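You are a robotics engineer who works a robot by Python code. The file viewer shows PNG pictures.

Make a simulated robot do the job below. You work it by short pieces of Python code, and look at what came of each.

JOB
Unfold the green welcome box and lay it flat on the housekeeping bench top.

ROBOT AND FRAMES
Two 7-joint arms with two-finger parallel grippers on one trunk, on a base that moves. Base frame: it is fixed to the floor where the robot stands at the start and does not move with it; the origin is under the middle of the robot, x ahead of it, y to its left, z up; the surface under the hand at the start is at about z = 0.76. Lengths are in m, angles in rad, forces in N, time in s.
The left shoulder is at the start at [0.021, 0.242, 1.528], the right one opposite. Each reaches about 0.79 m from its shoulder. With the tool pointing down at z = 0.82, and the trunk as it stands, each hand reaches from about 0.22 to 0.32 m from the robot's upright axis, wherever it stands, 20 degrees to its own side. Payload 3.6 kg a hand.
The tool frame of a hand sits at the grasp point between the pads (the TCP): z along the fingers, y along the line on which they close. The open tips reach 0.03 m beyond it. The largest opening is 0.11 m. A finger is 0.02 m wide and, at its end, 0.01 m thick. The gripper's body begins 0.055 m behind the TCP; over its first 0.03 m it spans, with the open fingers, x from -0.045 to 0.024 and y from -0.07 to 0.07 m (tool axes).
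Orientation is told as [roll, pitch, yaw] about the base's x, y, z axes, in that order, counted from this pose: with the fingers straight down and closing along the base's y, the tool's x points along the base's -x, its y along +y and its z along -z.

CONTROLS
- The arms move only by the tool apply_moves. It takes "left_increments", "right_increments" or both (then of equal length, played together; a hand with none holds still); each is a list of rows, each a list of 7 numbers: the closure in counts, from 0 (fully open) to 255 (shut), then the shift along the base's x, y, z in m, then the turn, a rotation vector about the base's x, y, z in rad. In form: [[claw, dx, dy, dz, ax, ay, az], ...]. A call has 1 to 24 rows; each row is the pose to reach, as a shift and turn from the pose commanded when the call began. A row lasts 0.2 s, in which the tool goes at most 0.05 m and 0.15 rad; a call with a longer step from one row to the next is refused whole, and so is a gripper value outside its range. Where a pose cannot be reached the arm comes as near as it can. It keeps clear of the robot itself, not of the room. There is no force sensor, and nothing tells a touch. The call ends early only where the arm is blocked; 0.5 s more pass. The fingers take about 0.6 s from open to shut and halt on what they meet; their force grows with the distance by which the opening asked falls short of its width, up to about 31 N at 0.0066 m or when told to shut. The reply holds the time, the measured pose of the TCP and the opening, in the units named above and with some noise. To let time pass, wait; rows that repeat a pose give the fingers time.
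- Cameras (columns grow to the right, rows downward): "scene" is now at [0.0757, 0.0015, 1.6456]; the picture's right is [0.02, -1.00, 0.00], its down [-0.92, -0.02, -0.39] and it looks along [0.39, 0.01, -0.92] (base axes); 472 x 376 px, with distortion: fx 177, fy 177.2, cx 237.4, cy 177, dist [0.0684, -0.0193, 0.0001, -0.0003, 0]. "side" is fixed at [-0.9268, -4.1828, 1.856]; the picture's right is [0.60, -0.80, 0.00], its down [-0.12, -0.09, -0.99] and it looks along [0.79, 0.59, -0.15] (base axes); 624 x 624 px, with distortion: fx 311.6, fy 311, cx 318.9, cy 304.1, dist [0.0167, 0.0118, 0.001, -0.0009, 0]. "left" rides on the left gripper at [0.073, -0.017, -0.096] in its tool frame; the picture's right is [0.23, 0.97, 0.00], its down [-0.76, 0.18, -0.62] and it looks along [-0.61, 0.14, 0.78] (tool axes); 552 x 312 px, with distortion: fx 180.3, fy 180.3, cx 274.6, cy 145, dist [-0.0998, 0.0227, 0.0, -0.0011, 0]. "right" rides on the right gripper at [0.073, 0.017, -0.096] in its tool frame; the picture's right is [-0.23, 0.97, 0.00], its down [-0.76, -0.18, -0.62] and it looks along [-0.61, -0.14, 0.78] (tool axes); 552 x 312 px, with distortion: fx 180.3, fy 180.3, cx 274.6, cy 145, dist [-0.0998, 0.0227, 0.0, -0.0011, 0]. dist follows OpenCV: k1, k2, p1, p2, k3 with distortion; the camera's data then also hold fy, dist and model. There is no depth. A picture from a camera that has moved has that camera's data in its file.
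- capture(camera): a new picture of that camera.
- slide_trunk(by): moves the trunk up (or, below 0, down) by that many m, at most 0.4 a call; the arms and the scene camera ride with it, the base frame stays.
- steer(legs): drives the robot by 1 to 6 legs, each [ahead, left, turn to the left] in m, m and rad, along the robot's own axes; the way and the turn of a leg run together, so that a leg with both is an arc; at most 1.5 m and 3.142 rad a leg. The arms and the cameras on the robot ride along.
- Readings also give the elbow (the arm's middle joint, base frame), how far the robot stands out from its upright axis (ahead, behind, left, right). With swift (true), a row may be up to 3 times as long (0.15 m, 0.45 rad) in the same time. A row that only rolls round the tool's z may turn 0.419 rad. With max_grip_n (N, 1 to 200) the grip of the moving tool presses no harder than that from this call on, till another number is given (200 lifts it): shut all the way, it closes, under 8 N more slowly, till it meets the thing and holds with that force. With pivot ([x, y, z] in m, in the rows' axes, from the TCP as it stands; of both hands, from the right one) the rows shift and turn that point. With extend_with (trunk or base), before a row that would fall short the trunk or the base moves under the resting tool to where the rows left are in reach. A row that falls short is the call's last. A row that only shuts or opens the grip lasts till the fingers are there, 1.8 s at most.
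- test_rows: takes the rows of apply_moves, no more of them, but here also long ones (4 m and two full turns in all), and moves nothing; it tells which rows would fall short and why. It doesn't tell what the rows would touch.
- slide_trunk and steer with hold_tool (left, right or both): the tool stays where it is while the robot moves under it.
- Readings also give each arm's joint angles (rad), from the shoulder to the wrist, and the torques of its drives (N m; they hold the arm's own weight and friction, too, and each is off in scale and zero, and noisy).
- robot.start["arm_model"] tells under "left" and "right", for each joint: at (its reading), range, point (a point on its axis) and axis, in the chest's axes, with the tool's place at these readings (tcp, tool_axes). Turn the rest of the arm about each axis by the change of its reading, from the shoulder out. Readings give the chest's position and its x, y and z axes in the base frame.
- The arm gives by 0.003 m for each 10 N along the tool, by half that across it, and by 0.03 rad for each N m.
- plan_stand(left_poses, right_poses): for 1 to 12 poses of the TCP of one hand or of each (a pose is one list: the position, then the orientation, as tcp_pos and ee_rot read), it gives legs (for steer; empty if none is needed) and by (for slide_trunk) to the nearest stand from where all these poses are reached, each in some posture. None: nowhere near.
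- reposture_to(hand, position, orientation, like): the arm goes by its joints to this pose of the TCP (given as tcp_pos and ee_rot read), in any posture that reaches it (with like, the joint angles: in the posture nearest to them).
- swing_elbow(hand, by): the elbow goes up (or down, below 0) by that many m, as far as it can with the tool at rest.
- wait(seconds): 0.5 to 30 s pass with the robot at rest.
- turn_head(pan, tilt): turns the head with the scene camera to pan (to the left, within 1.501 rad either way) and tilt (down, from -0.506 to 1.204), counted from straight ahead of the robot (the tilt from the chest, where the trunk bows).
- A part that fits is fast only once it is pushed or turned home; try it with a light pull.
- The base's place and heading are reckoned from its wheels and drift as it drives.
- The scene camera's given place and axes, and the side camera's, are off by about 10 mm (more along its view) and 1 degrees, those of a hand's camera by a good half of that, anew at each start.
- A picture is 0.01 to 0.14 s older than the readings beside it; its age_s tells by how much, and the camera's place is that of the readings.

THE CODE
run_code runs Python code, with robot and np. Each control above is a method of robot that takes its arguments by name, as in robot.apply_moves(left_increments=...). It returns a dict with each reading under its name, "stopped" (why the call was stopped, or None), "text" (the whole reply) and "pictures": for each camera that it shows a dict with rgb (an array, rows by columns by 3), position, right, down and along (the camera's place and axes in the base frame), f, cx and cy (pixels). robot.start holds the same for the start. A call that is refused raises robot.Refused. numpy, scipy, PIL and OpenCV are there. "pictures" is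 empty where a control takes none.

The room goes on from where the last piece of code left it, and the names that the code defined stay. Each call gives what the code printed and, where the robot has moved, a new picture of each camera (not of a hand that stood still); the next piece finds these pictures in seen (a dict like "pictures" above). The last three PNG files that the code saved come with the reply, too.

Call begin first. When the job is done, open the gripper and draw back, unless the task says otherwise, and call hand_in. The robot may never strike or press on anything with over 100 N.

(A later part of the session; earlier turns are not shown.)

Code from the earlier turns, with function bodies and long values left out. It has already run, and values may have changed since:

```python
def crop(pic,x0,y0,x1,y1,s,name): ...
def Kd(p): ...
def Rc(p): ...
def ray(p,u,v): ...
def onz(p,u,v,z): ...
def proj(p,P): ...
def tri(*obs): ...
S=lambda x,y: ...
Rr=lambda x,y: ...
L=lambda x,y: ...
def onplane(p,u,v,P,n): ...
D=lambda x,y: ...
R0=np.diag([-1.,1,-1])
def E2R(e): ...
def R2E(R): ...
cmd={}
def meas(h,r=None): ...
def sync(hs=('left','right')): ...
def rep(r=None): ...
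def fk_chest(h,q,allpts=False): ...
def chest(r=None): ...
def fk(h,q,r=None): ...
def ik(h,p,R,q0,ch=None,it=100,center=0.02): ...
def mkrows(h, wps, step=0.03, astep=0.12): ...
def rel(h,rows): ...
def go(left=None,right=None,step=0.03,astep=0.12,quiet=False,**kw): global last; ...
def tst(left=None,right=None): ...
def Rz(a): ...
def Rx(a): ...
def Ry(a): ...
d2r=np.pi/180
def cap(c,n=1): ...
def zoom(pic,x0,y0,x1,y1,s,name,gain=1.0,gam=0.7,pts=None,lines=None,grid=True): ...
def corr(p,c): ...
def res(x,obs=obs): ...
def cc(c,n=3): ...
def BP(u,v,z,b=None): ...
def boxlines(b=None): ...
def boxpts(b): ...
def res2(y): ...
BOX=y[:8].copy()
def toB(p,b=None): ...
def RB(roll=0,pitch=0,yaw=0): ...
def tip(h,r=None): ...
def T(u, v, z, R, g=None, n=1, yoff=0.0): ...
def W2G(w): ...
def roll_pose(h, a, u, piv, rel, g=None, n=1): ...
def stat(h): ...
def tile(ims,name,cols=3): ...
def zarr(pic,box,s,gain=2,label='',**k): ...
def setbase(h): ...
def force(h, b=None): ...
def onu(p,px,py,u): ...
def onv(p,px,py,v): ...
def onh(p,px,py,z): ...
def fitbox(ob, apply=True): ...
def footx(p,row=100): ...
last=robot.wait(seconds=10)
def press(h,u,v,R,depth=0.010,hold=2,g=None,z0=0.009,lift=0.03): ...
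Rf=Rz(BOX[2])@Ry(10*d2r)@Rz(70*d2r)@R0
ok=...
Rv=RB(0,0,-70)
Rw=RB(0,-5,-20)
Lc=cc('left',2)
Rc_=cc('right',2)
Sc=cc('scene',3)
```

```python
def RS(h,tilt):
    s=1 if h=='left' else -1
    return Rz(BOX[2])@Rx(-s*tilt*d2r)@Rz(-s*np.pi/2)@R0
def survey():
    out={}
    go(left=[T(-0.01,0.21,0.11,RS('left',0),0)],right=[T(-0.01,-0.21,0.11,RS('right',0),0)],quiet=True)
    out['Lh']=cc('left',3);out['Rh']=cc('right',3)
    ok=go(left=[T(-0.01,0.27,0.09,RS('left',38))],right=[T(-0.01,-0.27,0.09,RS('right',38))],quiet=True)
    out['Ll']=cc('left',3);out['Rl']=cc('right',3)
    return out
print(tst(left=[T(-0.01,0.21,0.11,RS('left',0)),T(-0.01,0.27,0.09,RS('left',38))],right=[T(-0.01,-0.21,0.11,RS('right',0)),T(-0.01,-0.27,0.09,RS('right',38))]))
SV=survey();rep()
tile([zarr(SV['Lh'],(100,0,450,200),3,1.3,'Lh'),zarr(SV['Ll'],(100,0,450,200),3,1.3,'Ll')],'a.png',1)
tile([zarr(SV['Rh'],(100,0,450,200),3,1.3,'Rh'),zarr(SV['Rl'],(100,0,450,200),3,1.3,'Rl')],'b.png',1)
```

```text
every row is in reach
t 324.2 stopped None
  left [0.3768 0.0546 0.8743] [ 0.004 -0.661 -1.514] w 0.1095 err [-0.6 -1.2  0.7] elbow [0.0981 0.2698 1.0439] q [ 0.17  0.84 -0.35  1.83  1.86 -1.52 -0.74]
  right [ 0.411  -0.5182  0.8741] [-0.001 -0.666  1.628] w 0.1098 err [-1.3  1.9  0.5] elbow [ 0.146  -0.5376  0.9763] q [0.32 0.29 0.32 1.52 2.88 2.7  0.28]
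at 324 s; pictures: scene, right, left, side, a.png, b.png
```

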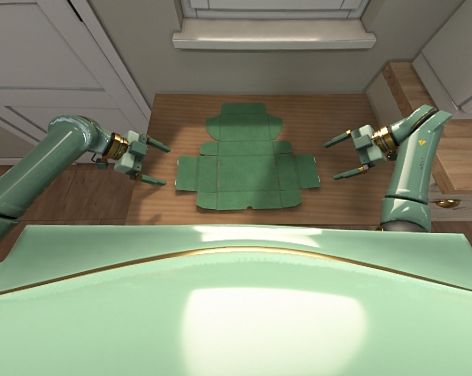

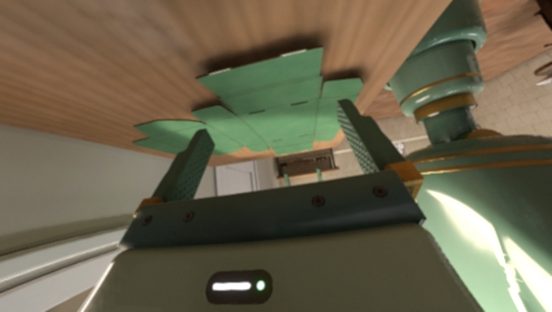

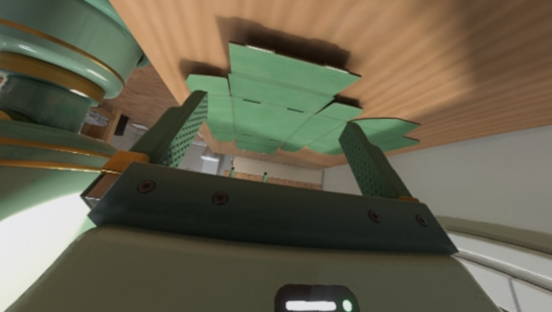

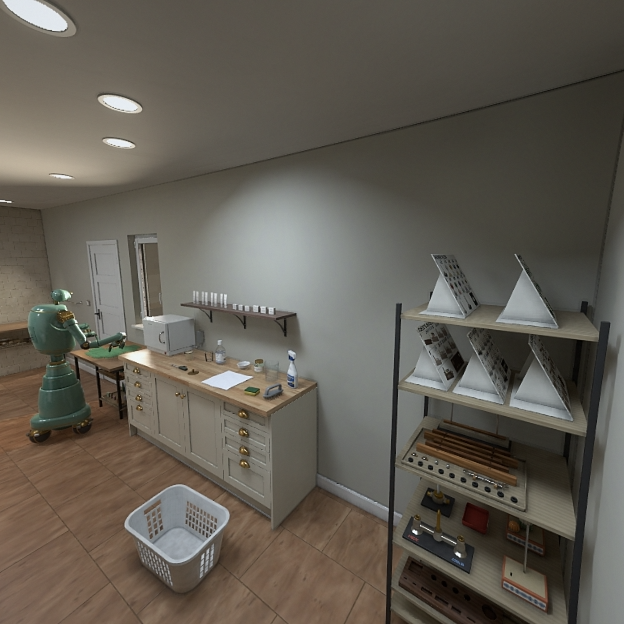

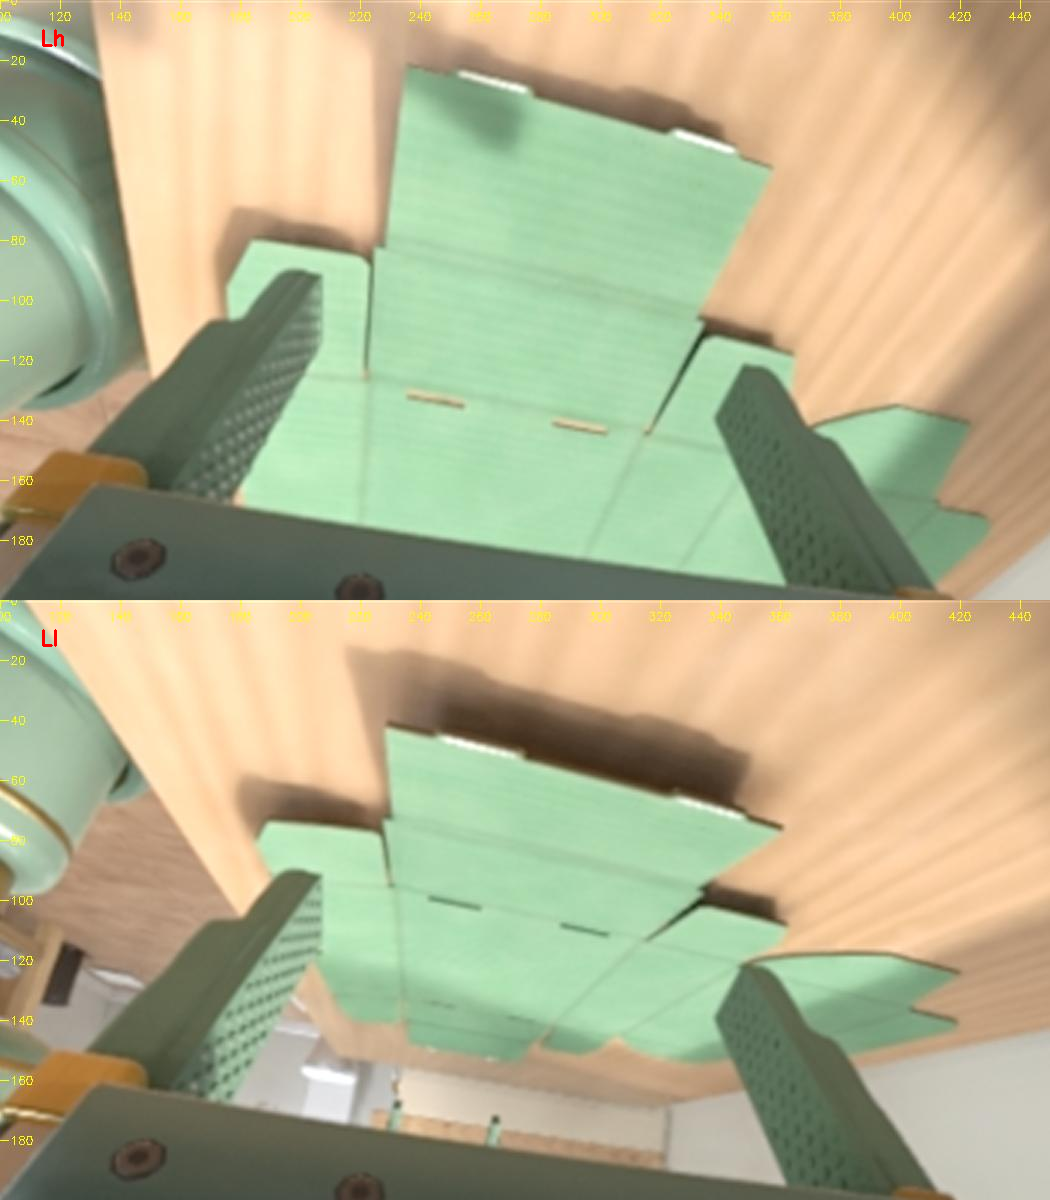

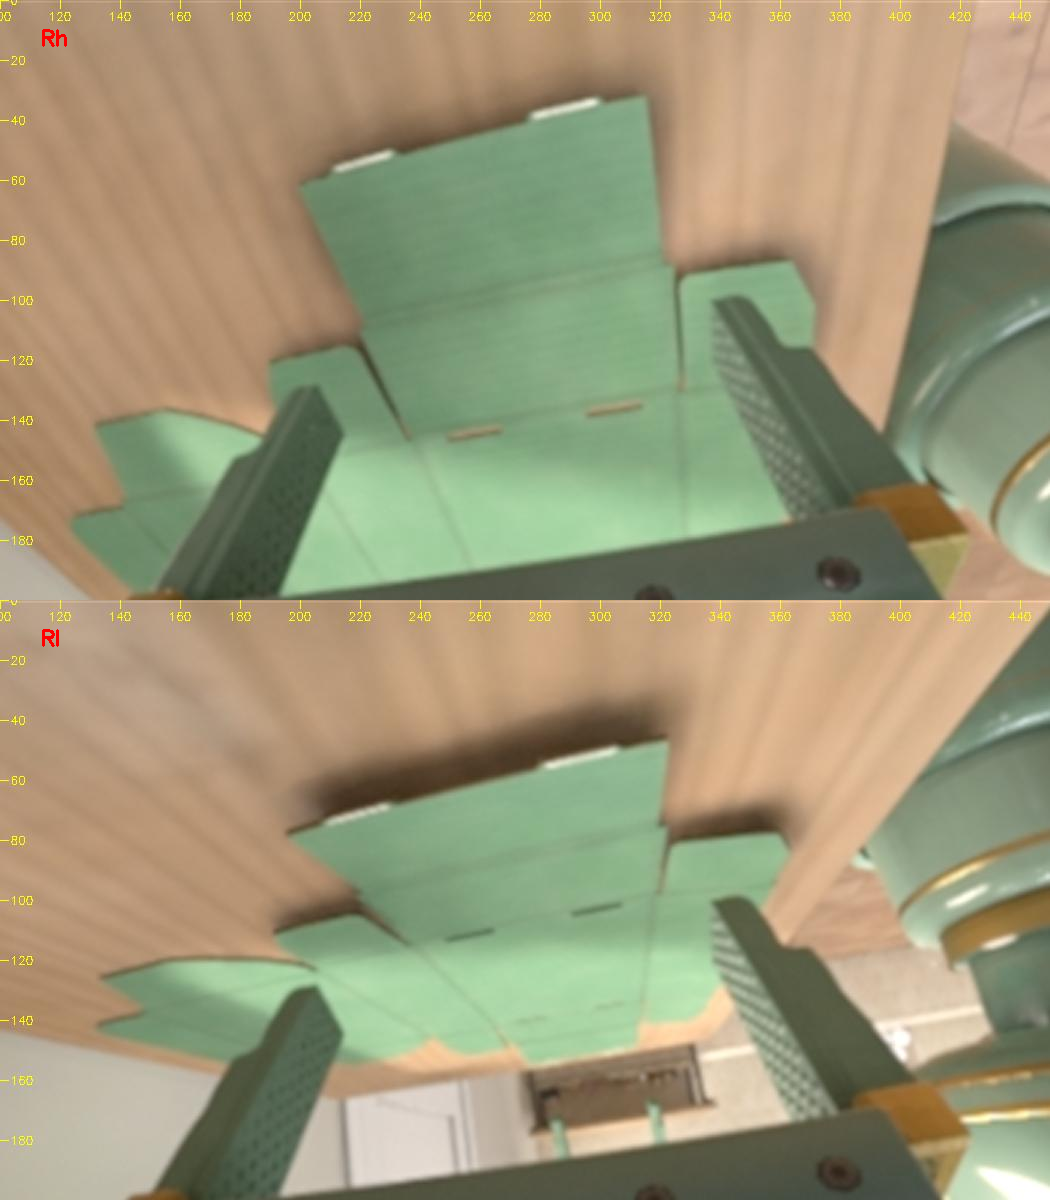

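```python
def tp(nm,a,pa,b,pb):
    X,e=tri((SV[a],*pa),(SV[b],*pb));print(nm,toB(X),e)
tp('L flap front','Lh',(235.5,22),'Ll',(228.5,42.5))
tp('L flap back','Lh',(357,56),'Ll',(360.5,76.5))
tp('L wall front','Lh',(225,82.5),'Ll',(227.5,73))
tp('L wall back','Lh',(335,107),'Ll',(335,97))
tp('L ear front','Lh',(183.5,80),'Ll',(188,74))
tp('L ear back','Lh',(364.5,118.5),'Ll',(362,108.5))
tp('L slot','Lh',(255,135),'Ll',(260,102.5))
tp('L dust','Lh',(423,141),'Ll',(420,124.5))
tp('R flap front','Rh',(315.5,31.5),'Rl',(322.5,46.5))
tp('R flap back','Rh',(200,61.5),'Rl',(196,78))
tp('R wall front','Rh',(324.5,88),'Rl',(322,75.5))
tp('R ear front','Rh',(364.5,87),'Rl',(359.5,77.5))
tp('R ear back','Rh',(190,120.5),'Rl',(191.5,110.5))
tp('R slot','Rh',(295,137.5),'Rl',(290.5,104.5))
tp('R dust','Rh',(131.5,141.5),'Rl',(133.5,126))
```

```text
L flap front [-0.0657  0.2548  0.0186] [0.0002, 0.0002]
L flap back [0.0707 0.2542 0.0179] [0.0, 0.0]
L wall front [-0.0739  0.183   0.0041] [0.0001, 0.0001]
L wall back [0.0793 0.1826 0.0026] [0.0003, 0.0003]
L ear front [-0.1229  0.1802  0.0154] [0.0003, 0.0003]
L ear back [0.1275 0.1782 0.0075] [0.0005, 0.0005]
L slot [-0.0226  0.1058 -0.002 ] [0.0004, 0.0004]
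L dust [ 0.2635  0.1601 -0.0026] [0.0005, 0.0005]
R flap front [-0.0711 -0.2549  0.0182] [0.0, 0.0]
R flap back [ 0.0634 -0.2551  0.0184] [0.0001, 0.0001]
R wall front [-0.0777 -0.184   0.005 ] [0.0001, 0.0001]
R ear front [-0.1264 -0.1799  0.0166] [0.0002, 0.0002]
R ear back [ 0.1187 -0.1827  0.0129] [0.0003, 0.0003]
R slot [-0.0266 -0.111   0.0031] [0.0005, 0.0005]
R dust [ 0.2496 -0.1667  0.0048] [0.0006, 0.0006]
at 324 s; pictures: none, as the robot has not moved
```

```python
def press2(u,v,yaw=0,depth=0.013,hold=5,g=255,lift=0.035):
    global last
    RL,RR=RB(0,0,-yaw),RB(0,0,yaw)
    if not go(left=[T(u,v,lift,RL,g),T(u,v,0.009,RL,g,2),(None,None,None,1)],right=[T(u,-v,lift,RR,g),T(u,-v,0.009,RR,g,2),(None,None,None,1)],step=0.025,quiet=True):return False
    setbase('left');setbase('right')
    ok=go(left=[T(u-0.002,v+0.003,0.003-depth,RL,None,4)],right=[T(u-0.002,-v-0.001,0.003-depth,RR,None,4)],quiet=True)
    print(tip('left'),force('left'),tip('right'),force('right'))
    last=robot.wait(seconds=hold)
    return go(left=[T(u,v,0.008,RL,None,3),T(u,v,lift,RL)],right=[T(u,-v,0.008,RR,None,3),T(u,-v,lift,RR)],step=0.015,quiet=True)
go(left=[T(0,0.22,0.09,RB(0,0,-45),255)],right=[T(0,-0.22,0.09,RB(0,0,45),255)],quiet=True)
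for u in (0.05,0.0,-0.05):
    if not press2(u,0.187):break
press2(-0.106,0.115,70,hold=15)
press2(-0.078,0.085,70,hold=10)
SV0=SV
go(left=[T(-0.04,0.17,0.09,RS('left',0))],right=[T(-0.04,-0.17,0.09,RS('right',0))],quiet=True)
SV=survey()
tile([zarr(SV0['Ll'],(160,20,400,130),4.4,1.3,'L before'),zarr(SV['Ll'],(160,20,400,130),4.4,1.3,'L after')],'a.png',1)
tile([zarr(SV0['Rl'],(160,20,400,130),4.4,1.3,'R before'),zarr(SV['Rl'],(160,20,400,130),4.4,1.3,'R after')],'b.png',1)
```

```text
[0.0486 0.1855 0.0025] [ -3.2558   1.9611 -25.5625] [ 0.0463 -0.1856  0.0025] [  0.7443  -1.4408 -29.6134]
[-0.0011  0.1846  0.0022] [  0.1054   0.4038 -34.3739] [-0.0014 -0.1874  0.0027] [  0.0207  -1.107  -30.9528]
[-0.0526  0.1855  0.0016] [ -1.3636   2.2946 -30.6881] [-0.0521 -0.1847  0.0039] [  0.019   -1.6783 -32.3913]
[-0.1076  0.1148  0.0042] [ -2.0871  -0.348  -35.8025] [-0.1078 -0.1143  0.0019] [ -2.6811  -0.249  -32.8382]
[-0.0798  0.0842  0.0031] [ -0.8017  -0.5044 -30.8251] [-0.0811 -0.085   0.0017] [ -0.6659   1.5221 -30.4668]
at 393 s; pictures: scene, side, a.png, b.png
```

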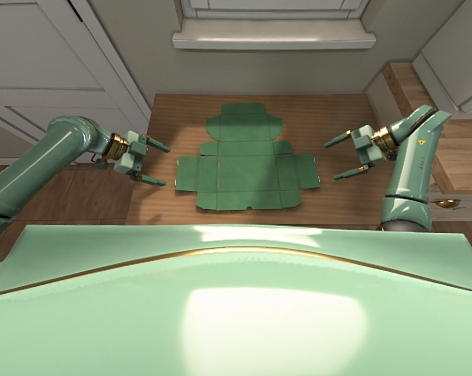

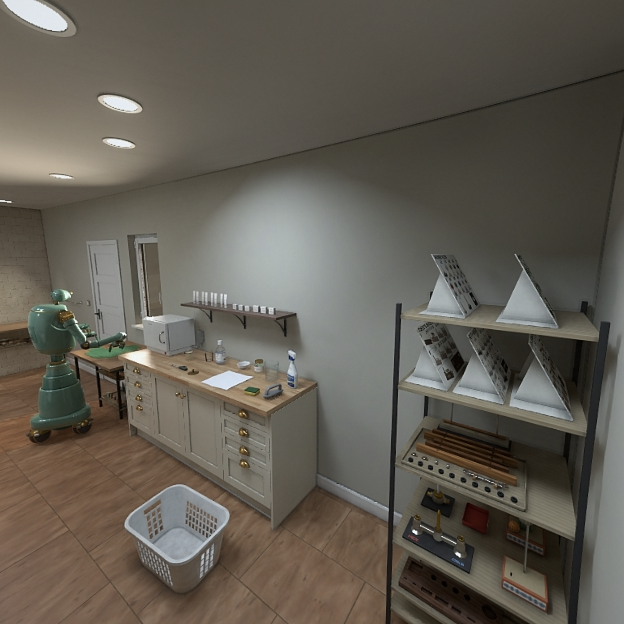

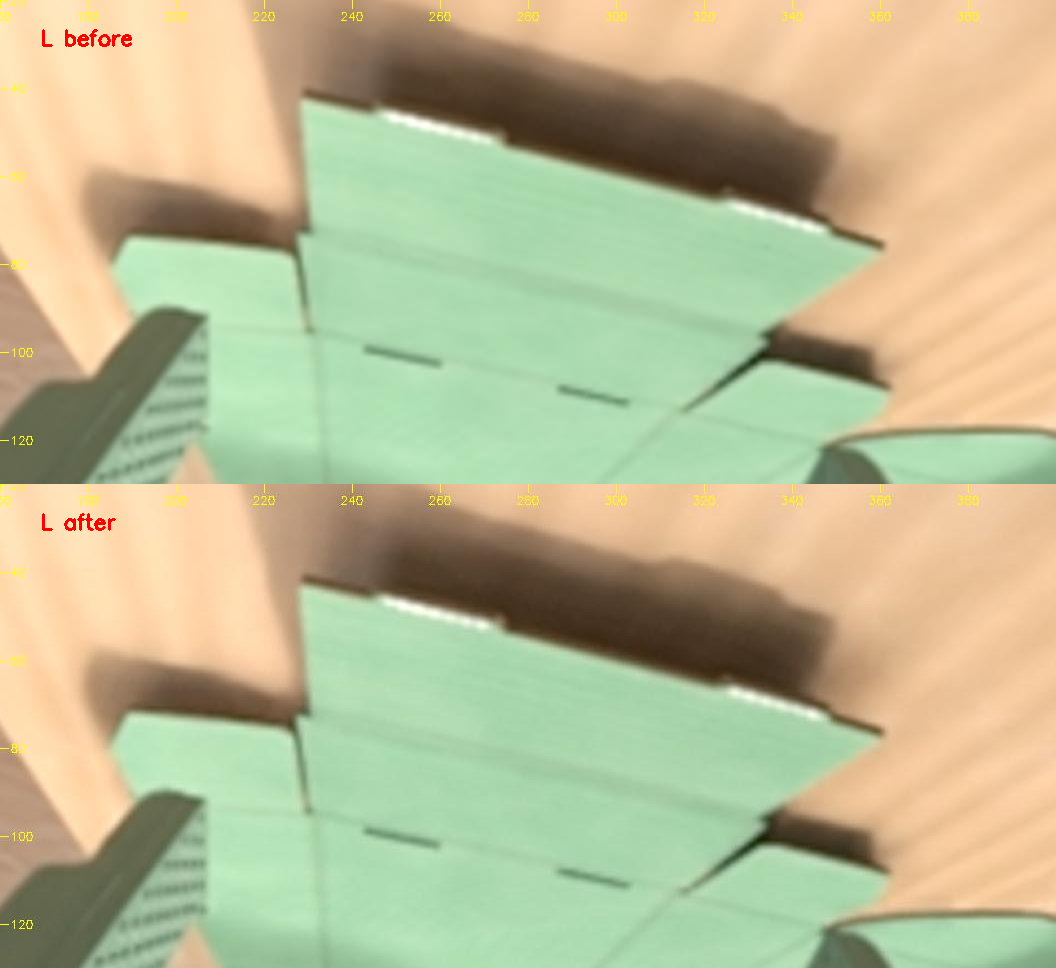

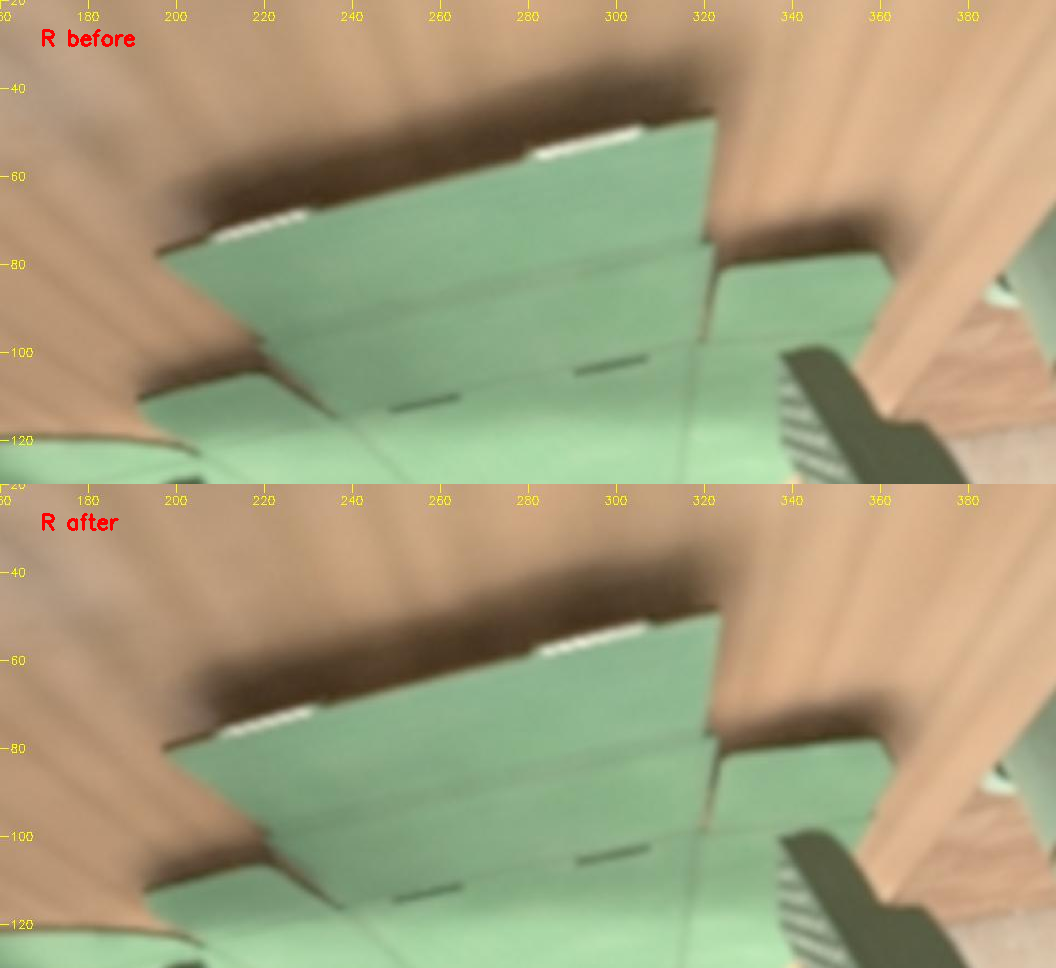

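```python
H0=np.array([0.1145,0.0015])
ev=lambda a:np.array([np.cos(a*d2r),np.sin(a*d2r)])
def side_pose(h,P,th,w,lower=True,n=1,u=0.0):
    s=1 if h=='left' else -1
    return T(u,s*P[0],P[1],RB(-s*(90-th)),W2G(w),n,yoff=(s*w/2 if lower else 0))
def lift_path(h):
    w=0.026;out=[]
    for phi,ov,th in ((12,0.009,40),(20,0.012,42),(29,0.016,45),(38,0.02,49),(46,0.022,54)):
        out.append(side_pose(h,H0+0.139*ev(phi)-ov*ev(th),th,w,n=2))
    return out
def chain(th1,dl,d=0.044): return H0+0.0685*ev(th1)+0.006*ev(th1-dl)+d*ev(th1-2*dl)
for h in('left','right'):
    s=1 if h=='left' else -1
    wp=[T(0,s*0.28,0.10,RB(-s*25)),side_pose(h,(0.275,0.02),40,0.026),side_pose(h,(0.247,0.0085),40,0.026)]+lift_path(h)+[side_pose(h,chain(75,12),47,0.0045,False)]
    print(h,tst(**{h:wp}))
```

```text
left every row is in reach
right every row is in reach
at 393 s; pictures: scene, side
```

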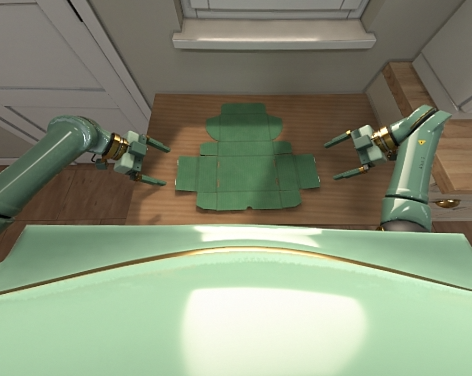

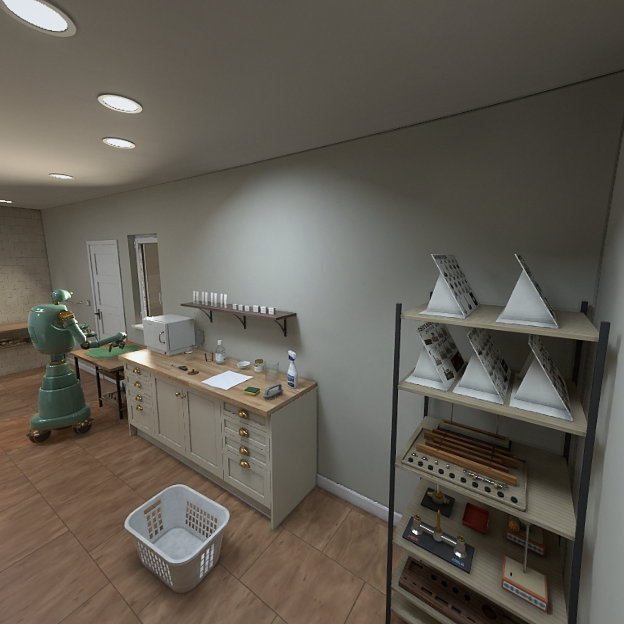

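```python
go(left=[T(0,0.29,0.10,RB(-20,0,-30),W2G(0.026)),T(0,0.29,0.07,RB(-50))],right=[T(0,-0.2,0.10,RB(0,0,40),W2G(0.04)),T(0.0,-0.02,0.06,RB())],quiet=True)
press('right',0.0,-0.02,RB(),0.006,0,lift=0)
go(left=[side_pose('left',(0.275,0.02),40,0.026),side_pose('left',(0.268,0.0085),40,0.026,n=3)],step=0.02,quiet=True);setbase('left')
def padtip(h):
    s=1 if h=='left' else -1
    p,R=meas(h);return toB(p+R[:,2]*0.03+R[:,1]*s*last[h+'_grip_width']/2)
print(padtip('left'))
go(left=[side_pose('left',(0.247,0.008),40,0.026,n=4)],quiet=True);print(padtip('left'),force('left'))
Lc=cc('left',2);zoom(Lc,130,0,400,200,3.6,'a.png',gain=1.4)
Rc_=cc('right',2);zoom(Rc_,380,0,552,220,4,'b.png',gain=1.4)
```

```text
!! None ["right hand out of reach, approached as far as the arm can: row 16 (row 16: the arm would meet the robot's body; short by 0.027 m and 0.105 rad)"]
t 396.9 stopped None
  left [0.3871 0.0775 0.8557] [-0.8  -0.01 -0.01] w 0.0259 err [ 1.3 -3.4  6.5] elbow [0.1156 0.2812 1.0635] q [ 0.28  0.91 -0.5   1.59  2.12 -1.42  0.47]
  right [ 0.4081 -0.3022  0.8633] [-0.001  0.009  0.251] w 0.0403 err [  2.1 -50.7  13.3] elbow [ 0.1497 -0.3838  0.9634] q [ 0.31 -0.14 -0.31  1.74  1.97  2.64  2.09]
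press right [-0.0001 -0.0205  0.0019] [  0.4635  -0.1255 -15.5542]
[-0.0022  0.2669  0.0083]
[-0.0017  0.2473  0.0076] [ 2.5203 -2.2404 -3.9661]
at 403 s; pictures: scene, right, left, side, a.png, b.png
```

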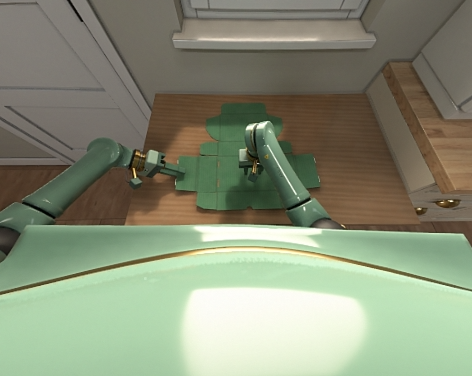

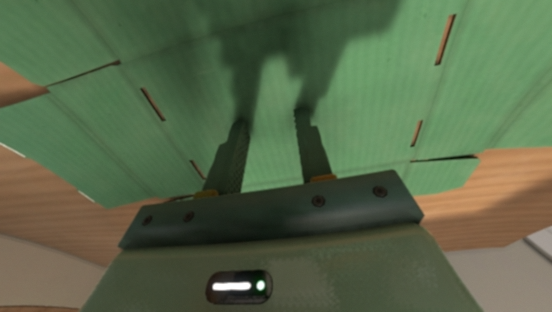

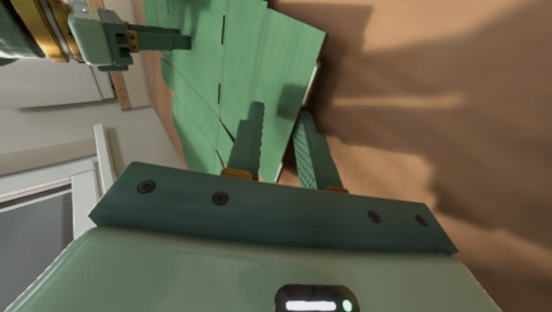

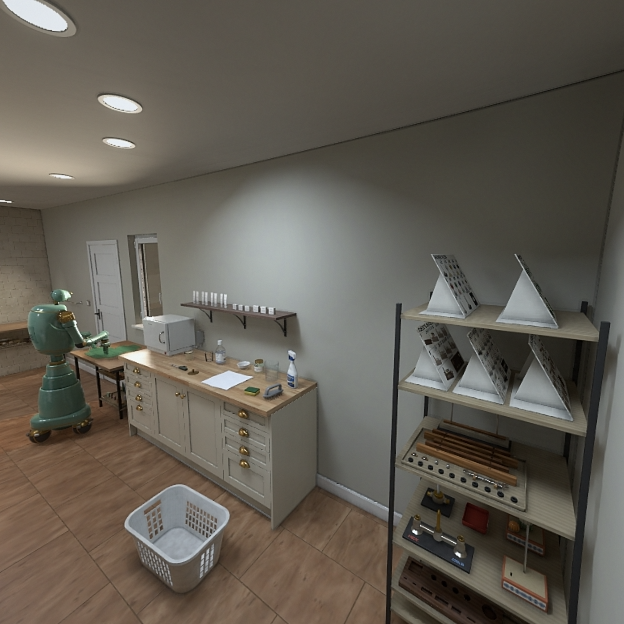

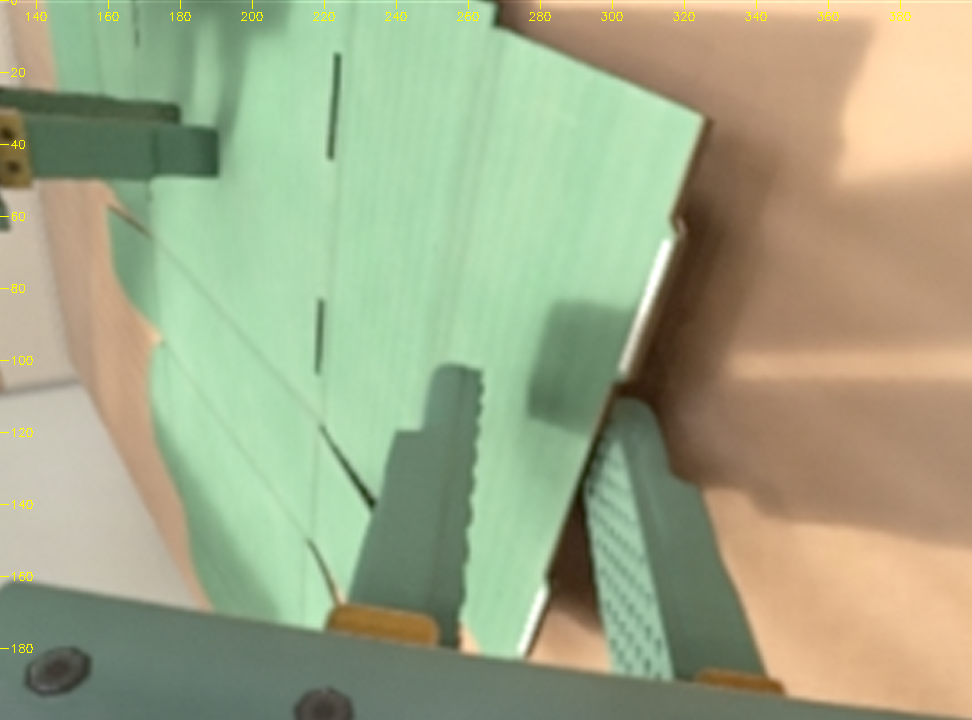

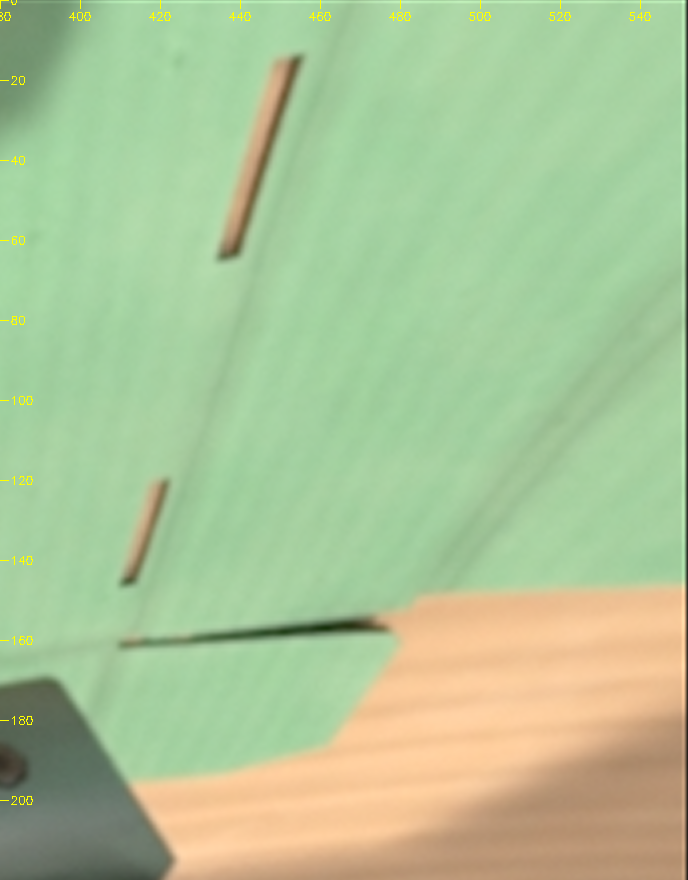

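```python
ims=[]
for wp in lift_path('left'):
    ok=go(left=[wp],quiet=True);print(padtip('left'),force('left'))
    ims.append(zarr(cc('left',1),(170,0,370,190),1.8,1.4,''))
    if not ok:break
tile(ims,'a.png',3)
Lc=cc('left',2);zoom(Lc,170,0,370,200,4.5,'b.png',gain=1.4)
```

```text
[0.0004 0.243  0.0243] [ 0.1363 -1.3845 -0.7424]
[-0.0001  0.2373  0.0395] [ 0.4746 -1.686  -1.0106]
[-0.0004  0.2261  0.0563] [ 0.7609 -0.7037  0.0947]
[-0.0009  0.2128  0.0717] [ 2.0558 -2.1601 -1.2481]
[-0.0008  0.1982  0.0842] [ 2.2083 -2.87   -1.4418]
at 407 s; pictures: scene, left, side, a.png, b.png
```

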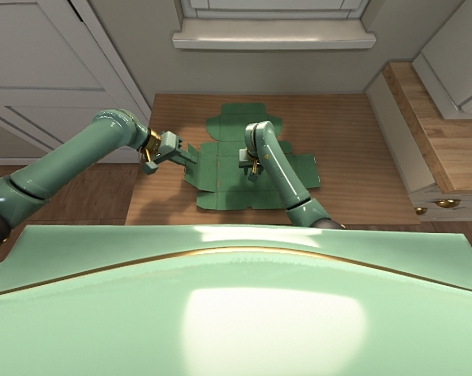

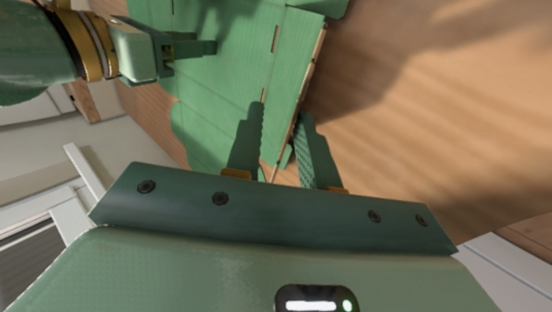

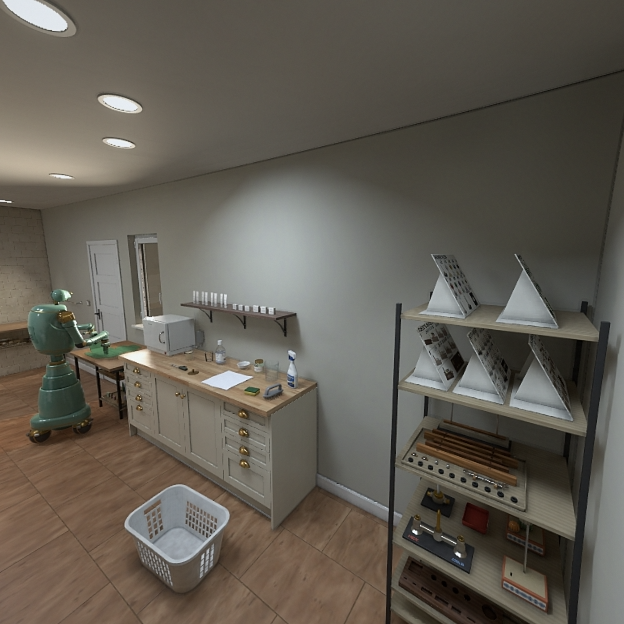

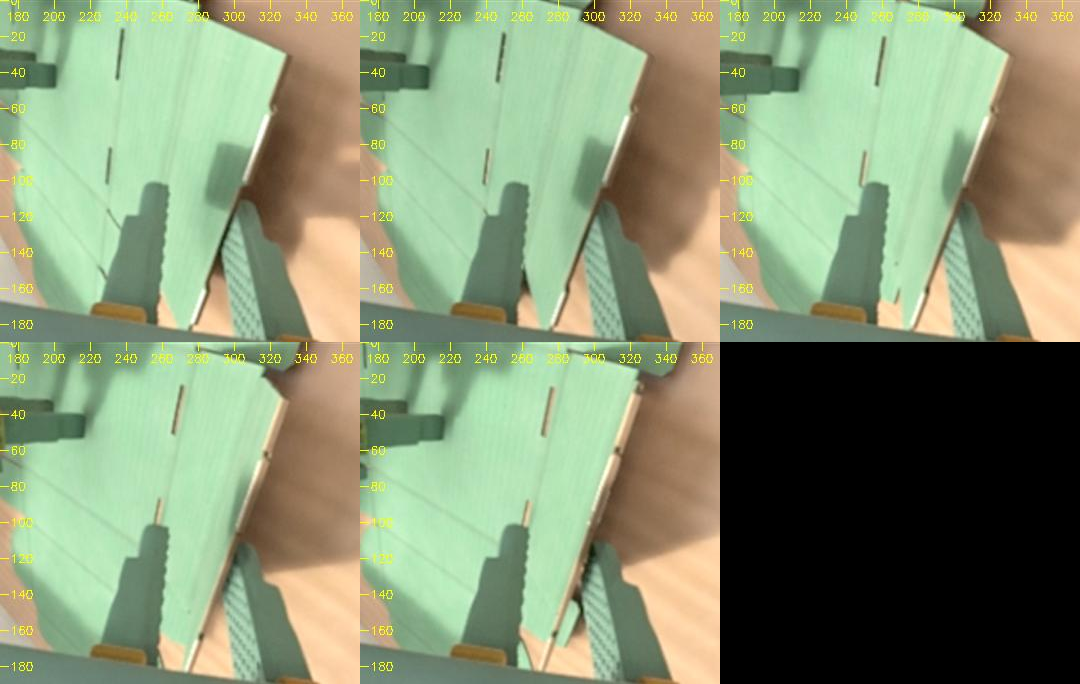

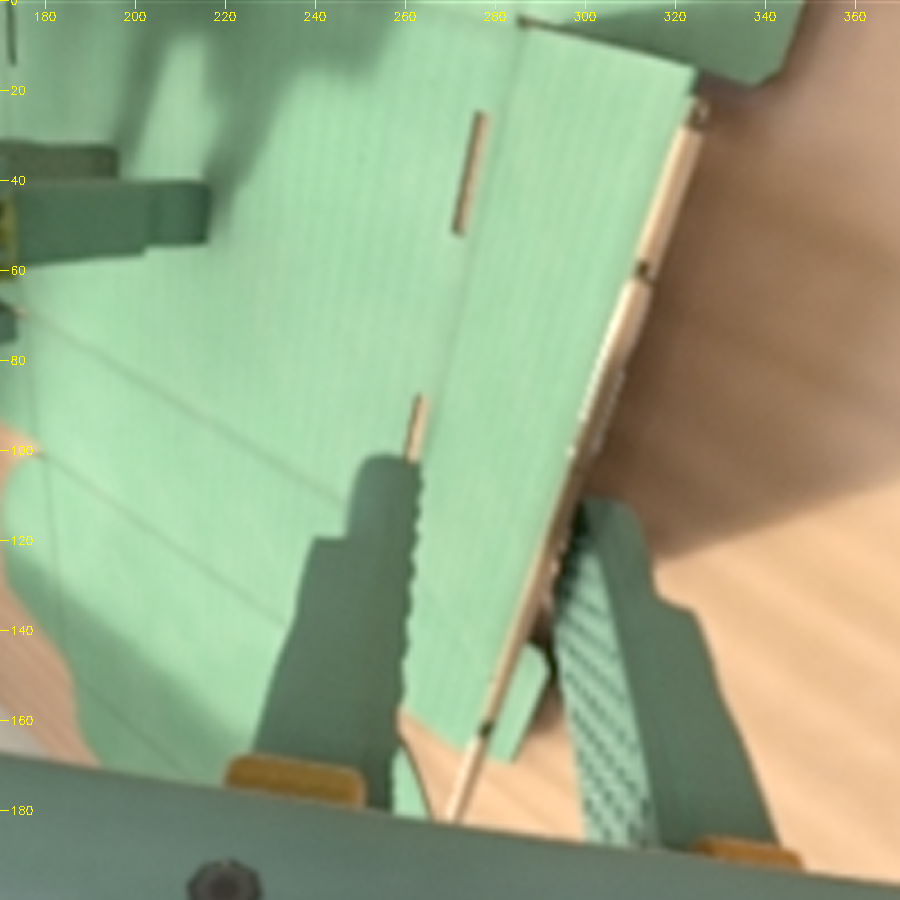

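```python
def overbend(h,steps=((50,0,50),(58,4,47),(66,8,46),(74,12,45))):
    P=H0+0.139*ev(46)-0.022*ev(54)
    go(**{h:[side_pose(h,P,56,0.016,n=2),side_pose(h,P,56,0.005,n=3),(None,None,None,2)]},quiet=True);print('w',last[h+'_grip_width']);setbase(h)
    ims=[]
    for th1,dl,tt in steps:
        ok=go(**{h:[side_pose(h,chain(th1,dl),tt,0.005,False,3)]},quiet=True);print(th1,tip(h),last[h+'_grip_width'],force(h))
        p=cc(h,2);ims.append(zarr(p,(190,0,370,200),2.8,1.4,str(th1)))
        if not ok:break
    tile(ims,'a.png',2);return p
p=overbend('left')
Rc_=cc('right',2);zoom(Rc_,380,0,552,240,4,'b.png',gain=1.6)
```

```text
w 0.0062
50 [-0.0022  0.1919  0.0925] 0.0071 [ 0.092  -2.6584 -1.1898]
58 [-0.0016  0.1832  0.0981] 0.0059 [-0.8359  1.3438  0.2909]
66 [-0.0022  0.1735  0.1036] 0.0054 [-0.279   0.5366  0.7035]
74 [-0.0012  0.164   0.1068] 0.0055 [-2.9614 -0.2153 -0.1239]
at 414 s; pictures: scene, left, side, a.png, b.png
```

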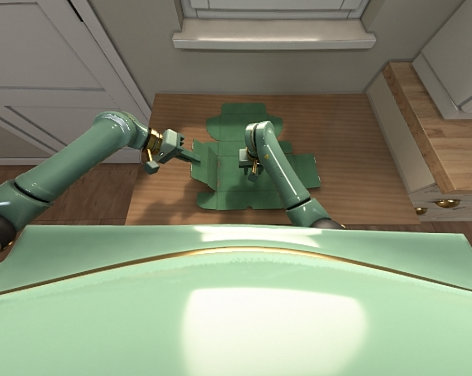

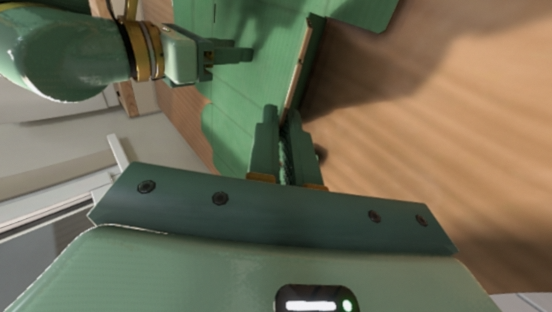

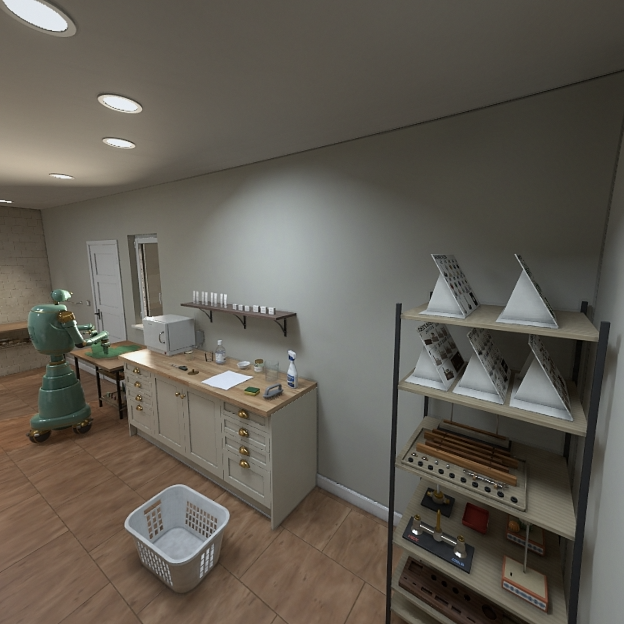

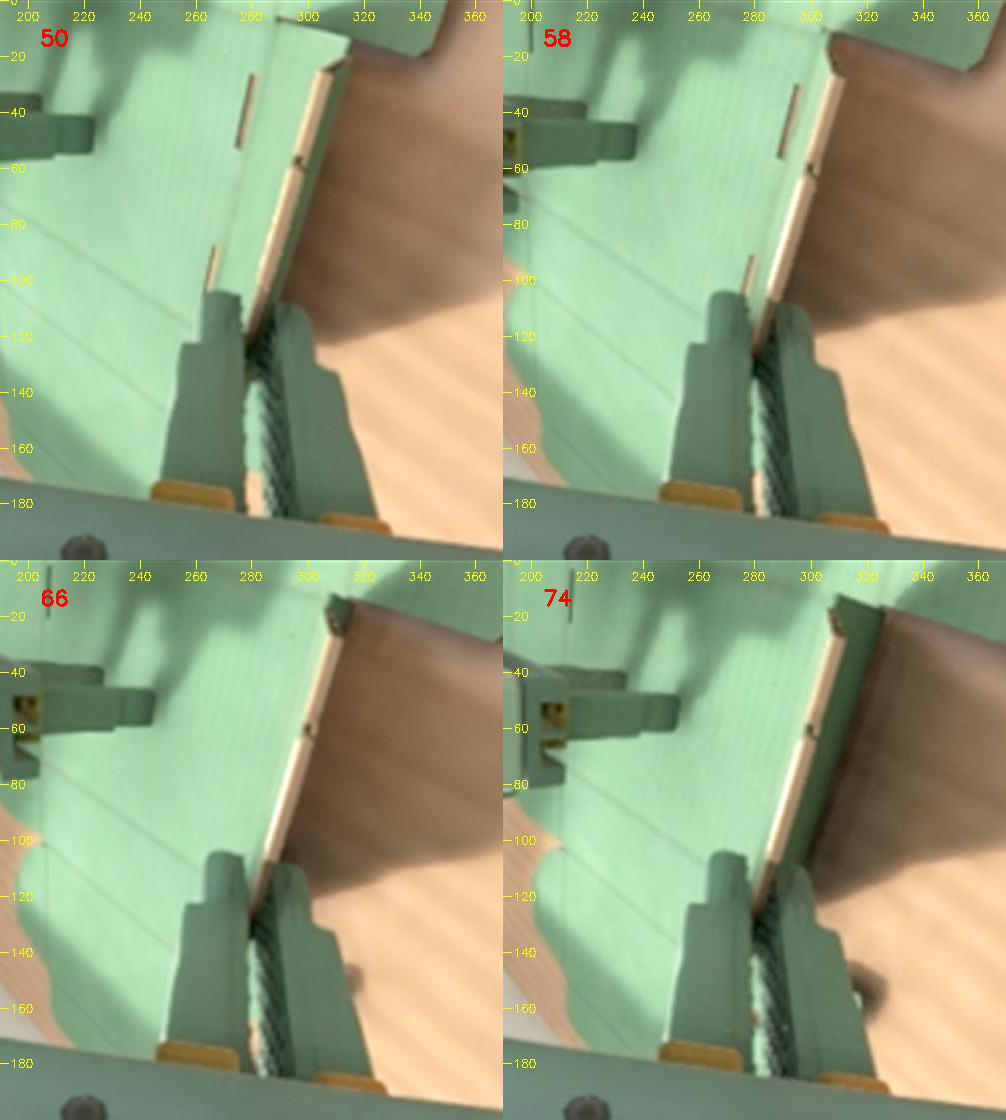

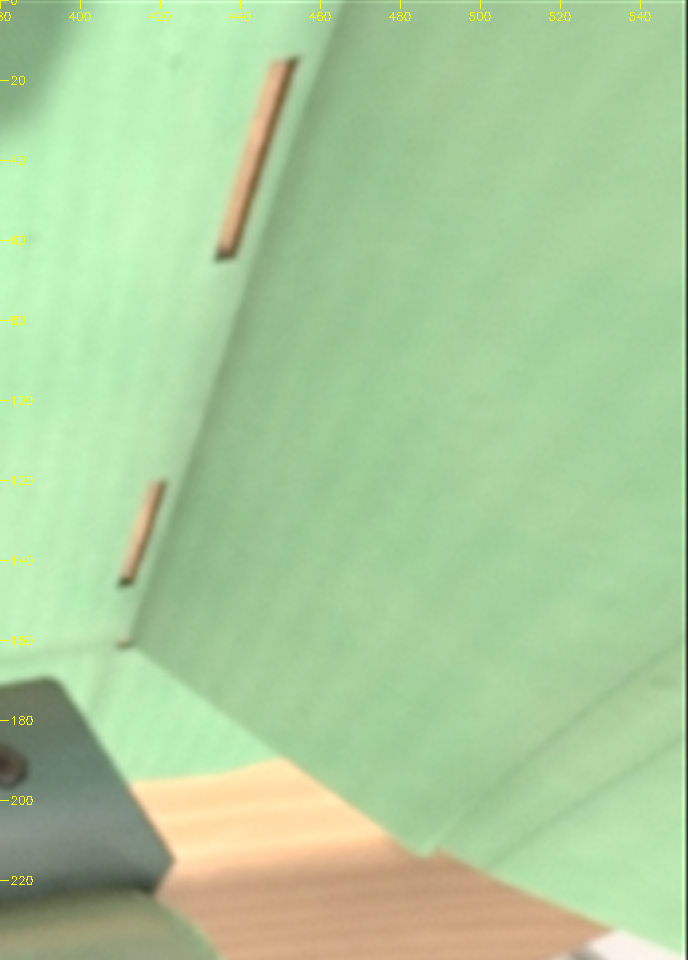

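```python
def ang(a,b): return np.degrees(np.arctan2(b[2]-a[2],abs(b[1])-abs(a[1])))
u0=onh(Rc_,413,162,0.003);print(u0)
a=onu(Rc_,487,214,u0[0]);b=onu(Rc_,503,217.5,u0[0]-0.0045);c=onu(Rc_,533,232.5,u0[0]-0.0045);print(a,b,c,ang(u0,a),ang(b,c))
last=robot.wait(seconds=2)
go(left=[side_pose('left',chain(62,2),54,0.006,False,4),side_pose('left',chain(60,0),56,0.035,False,3)],quiet=True)
p,R=cmd['left'];go(left=[(p-R[:,2]*0.045,R)],step=0.015,quiet=True)
Rc_=cc('right',3);zoom(Rc_,380,60,552,260,4.5,'b.png',gain=1.6)
Lc=cc('left',2);zoom(Lc,170,0,370,200,4.5,'a.png',gain=1.4)
```

```text
[0.0783 0.1144 0.003 ]
[0.0783 0.1361 0.0659] [0.0738 0.1394 0.0713] [0.0738 0.1453 0.0816] 70.94879298994694 60.06999424259551
at 418 s; pictures: scene, left, side, b.png, a.png
```

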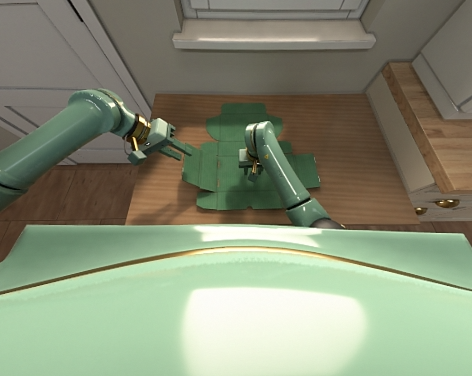

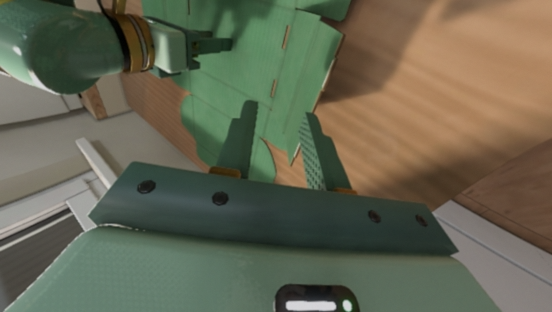

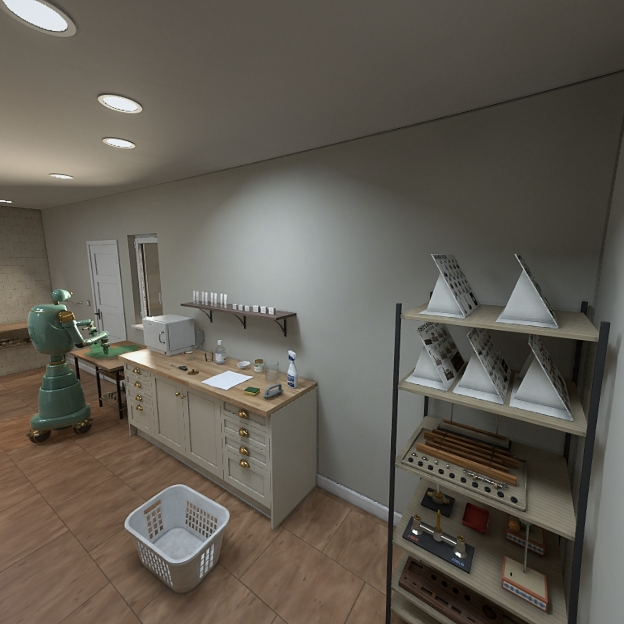

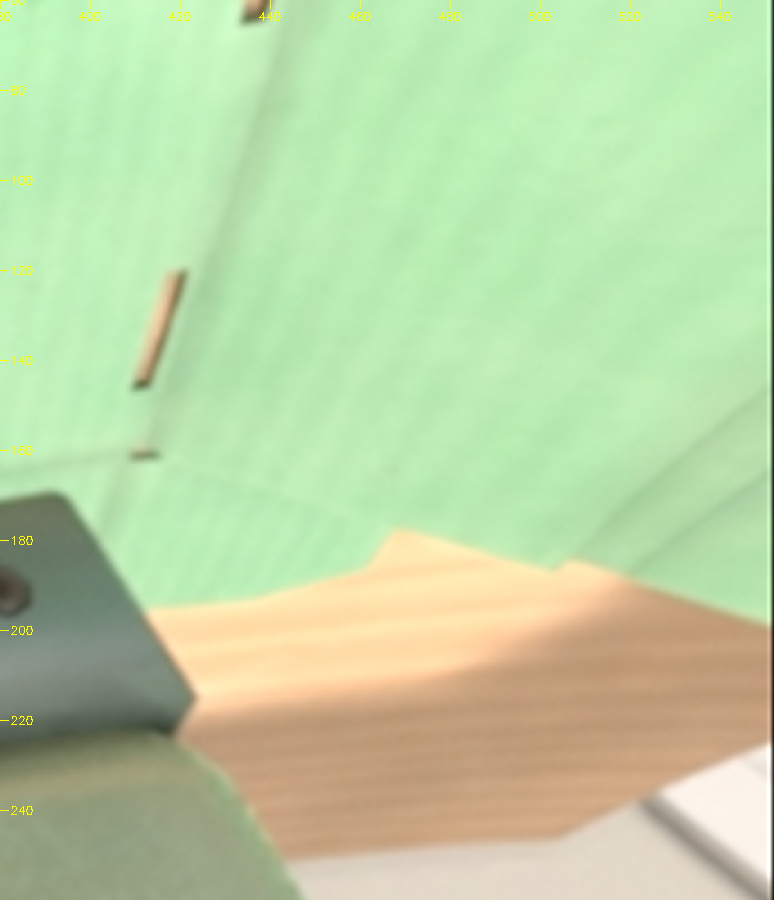

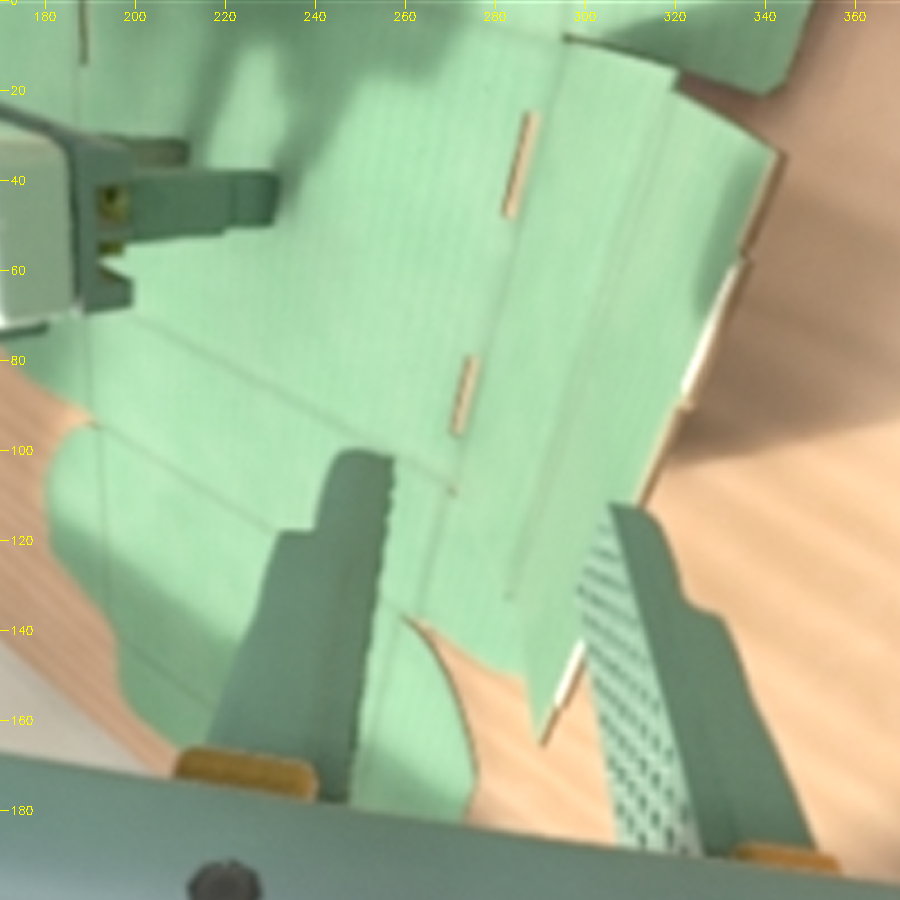

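```python
u0=onh(Rc_,414,161.5,0.003)
a=onu(Rc_,503,187,u0[0]);b=onu(Rc_,520,188.7,u0[0]-0.0045);c=onu(Rc_,550,198.7,u0[0]-0.0045);print(a,b,c,ang(u0,a),ang(b,c))
e=onu(Lc,290,166,0.0725);print('edge',e,ang(b,e),np.linalg.norm((e-b)[1:]))
```

```text
[0.0777 0.1657 0.0459] [0.0732 0.1695 0.0514] [0.0732 0.1765 0.0607] 40.596219201809966 52.812787623724134
edge [0.0725 0.2106 0.1013] 50.491448116521624 0.06469460540166888
at 418 s; pictures: none, as the robot has not moved
```

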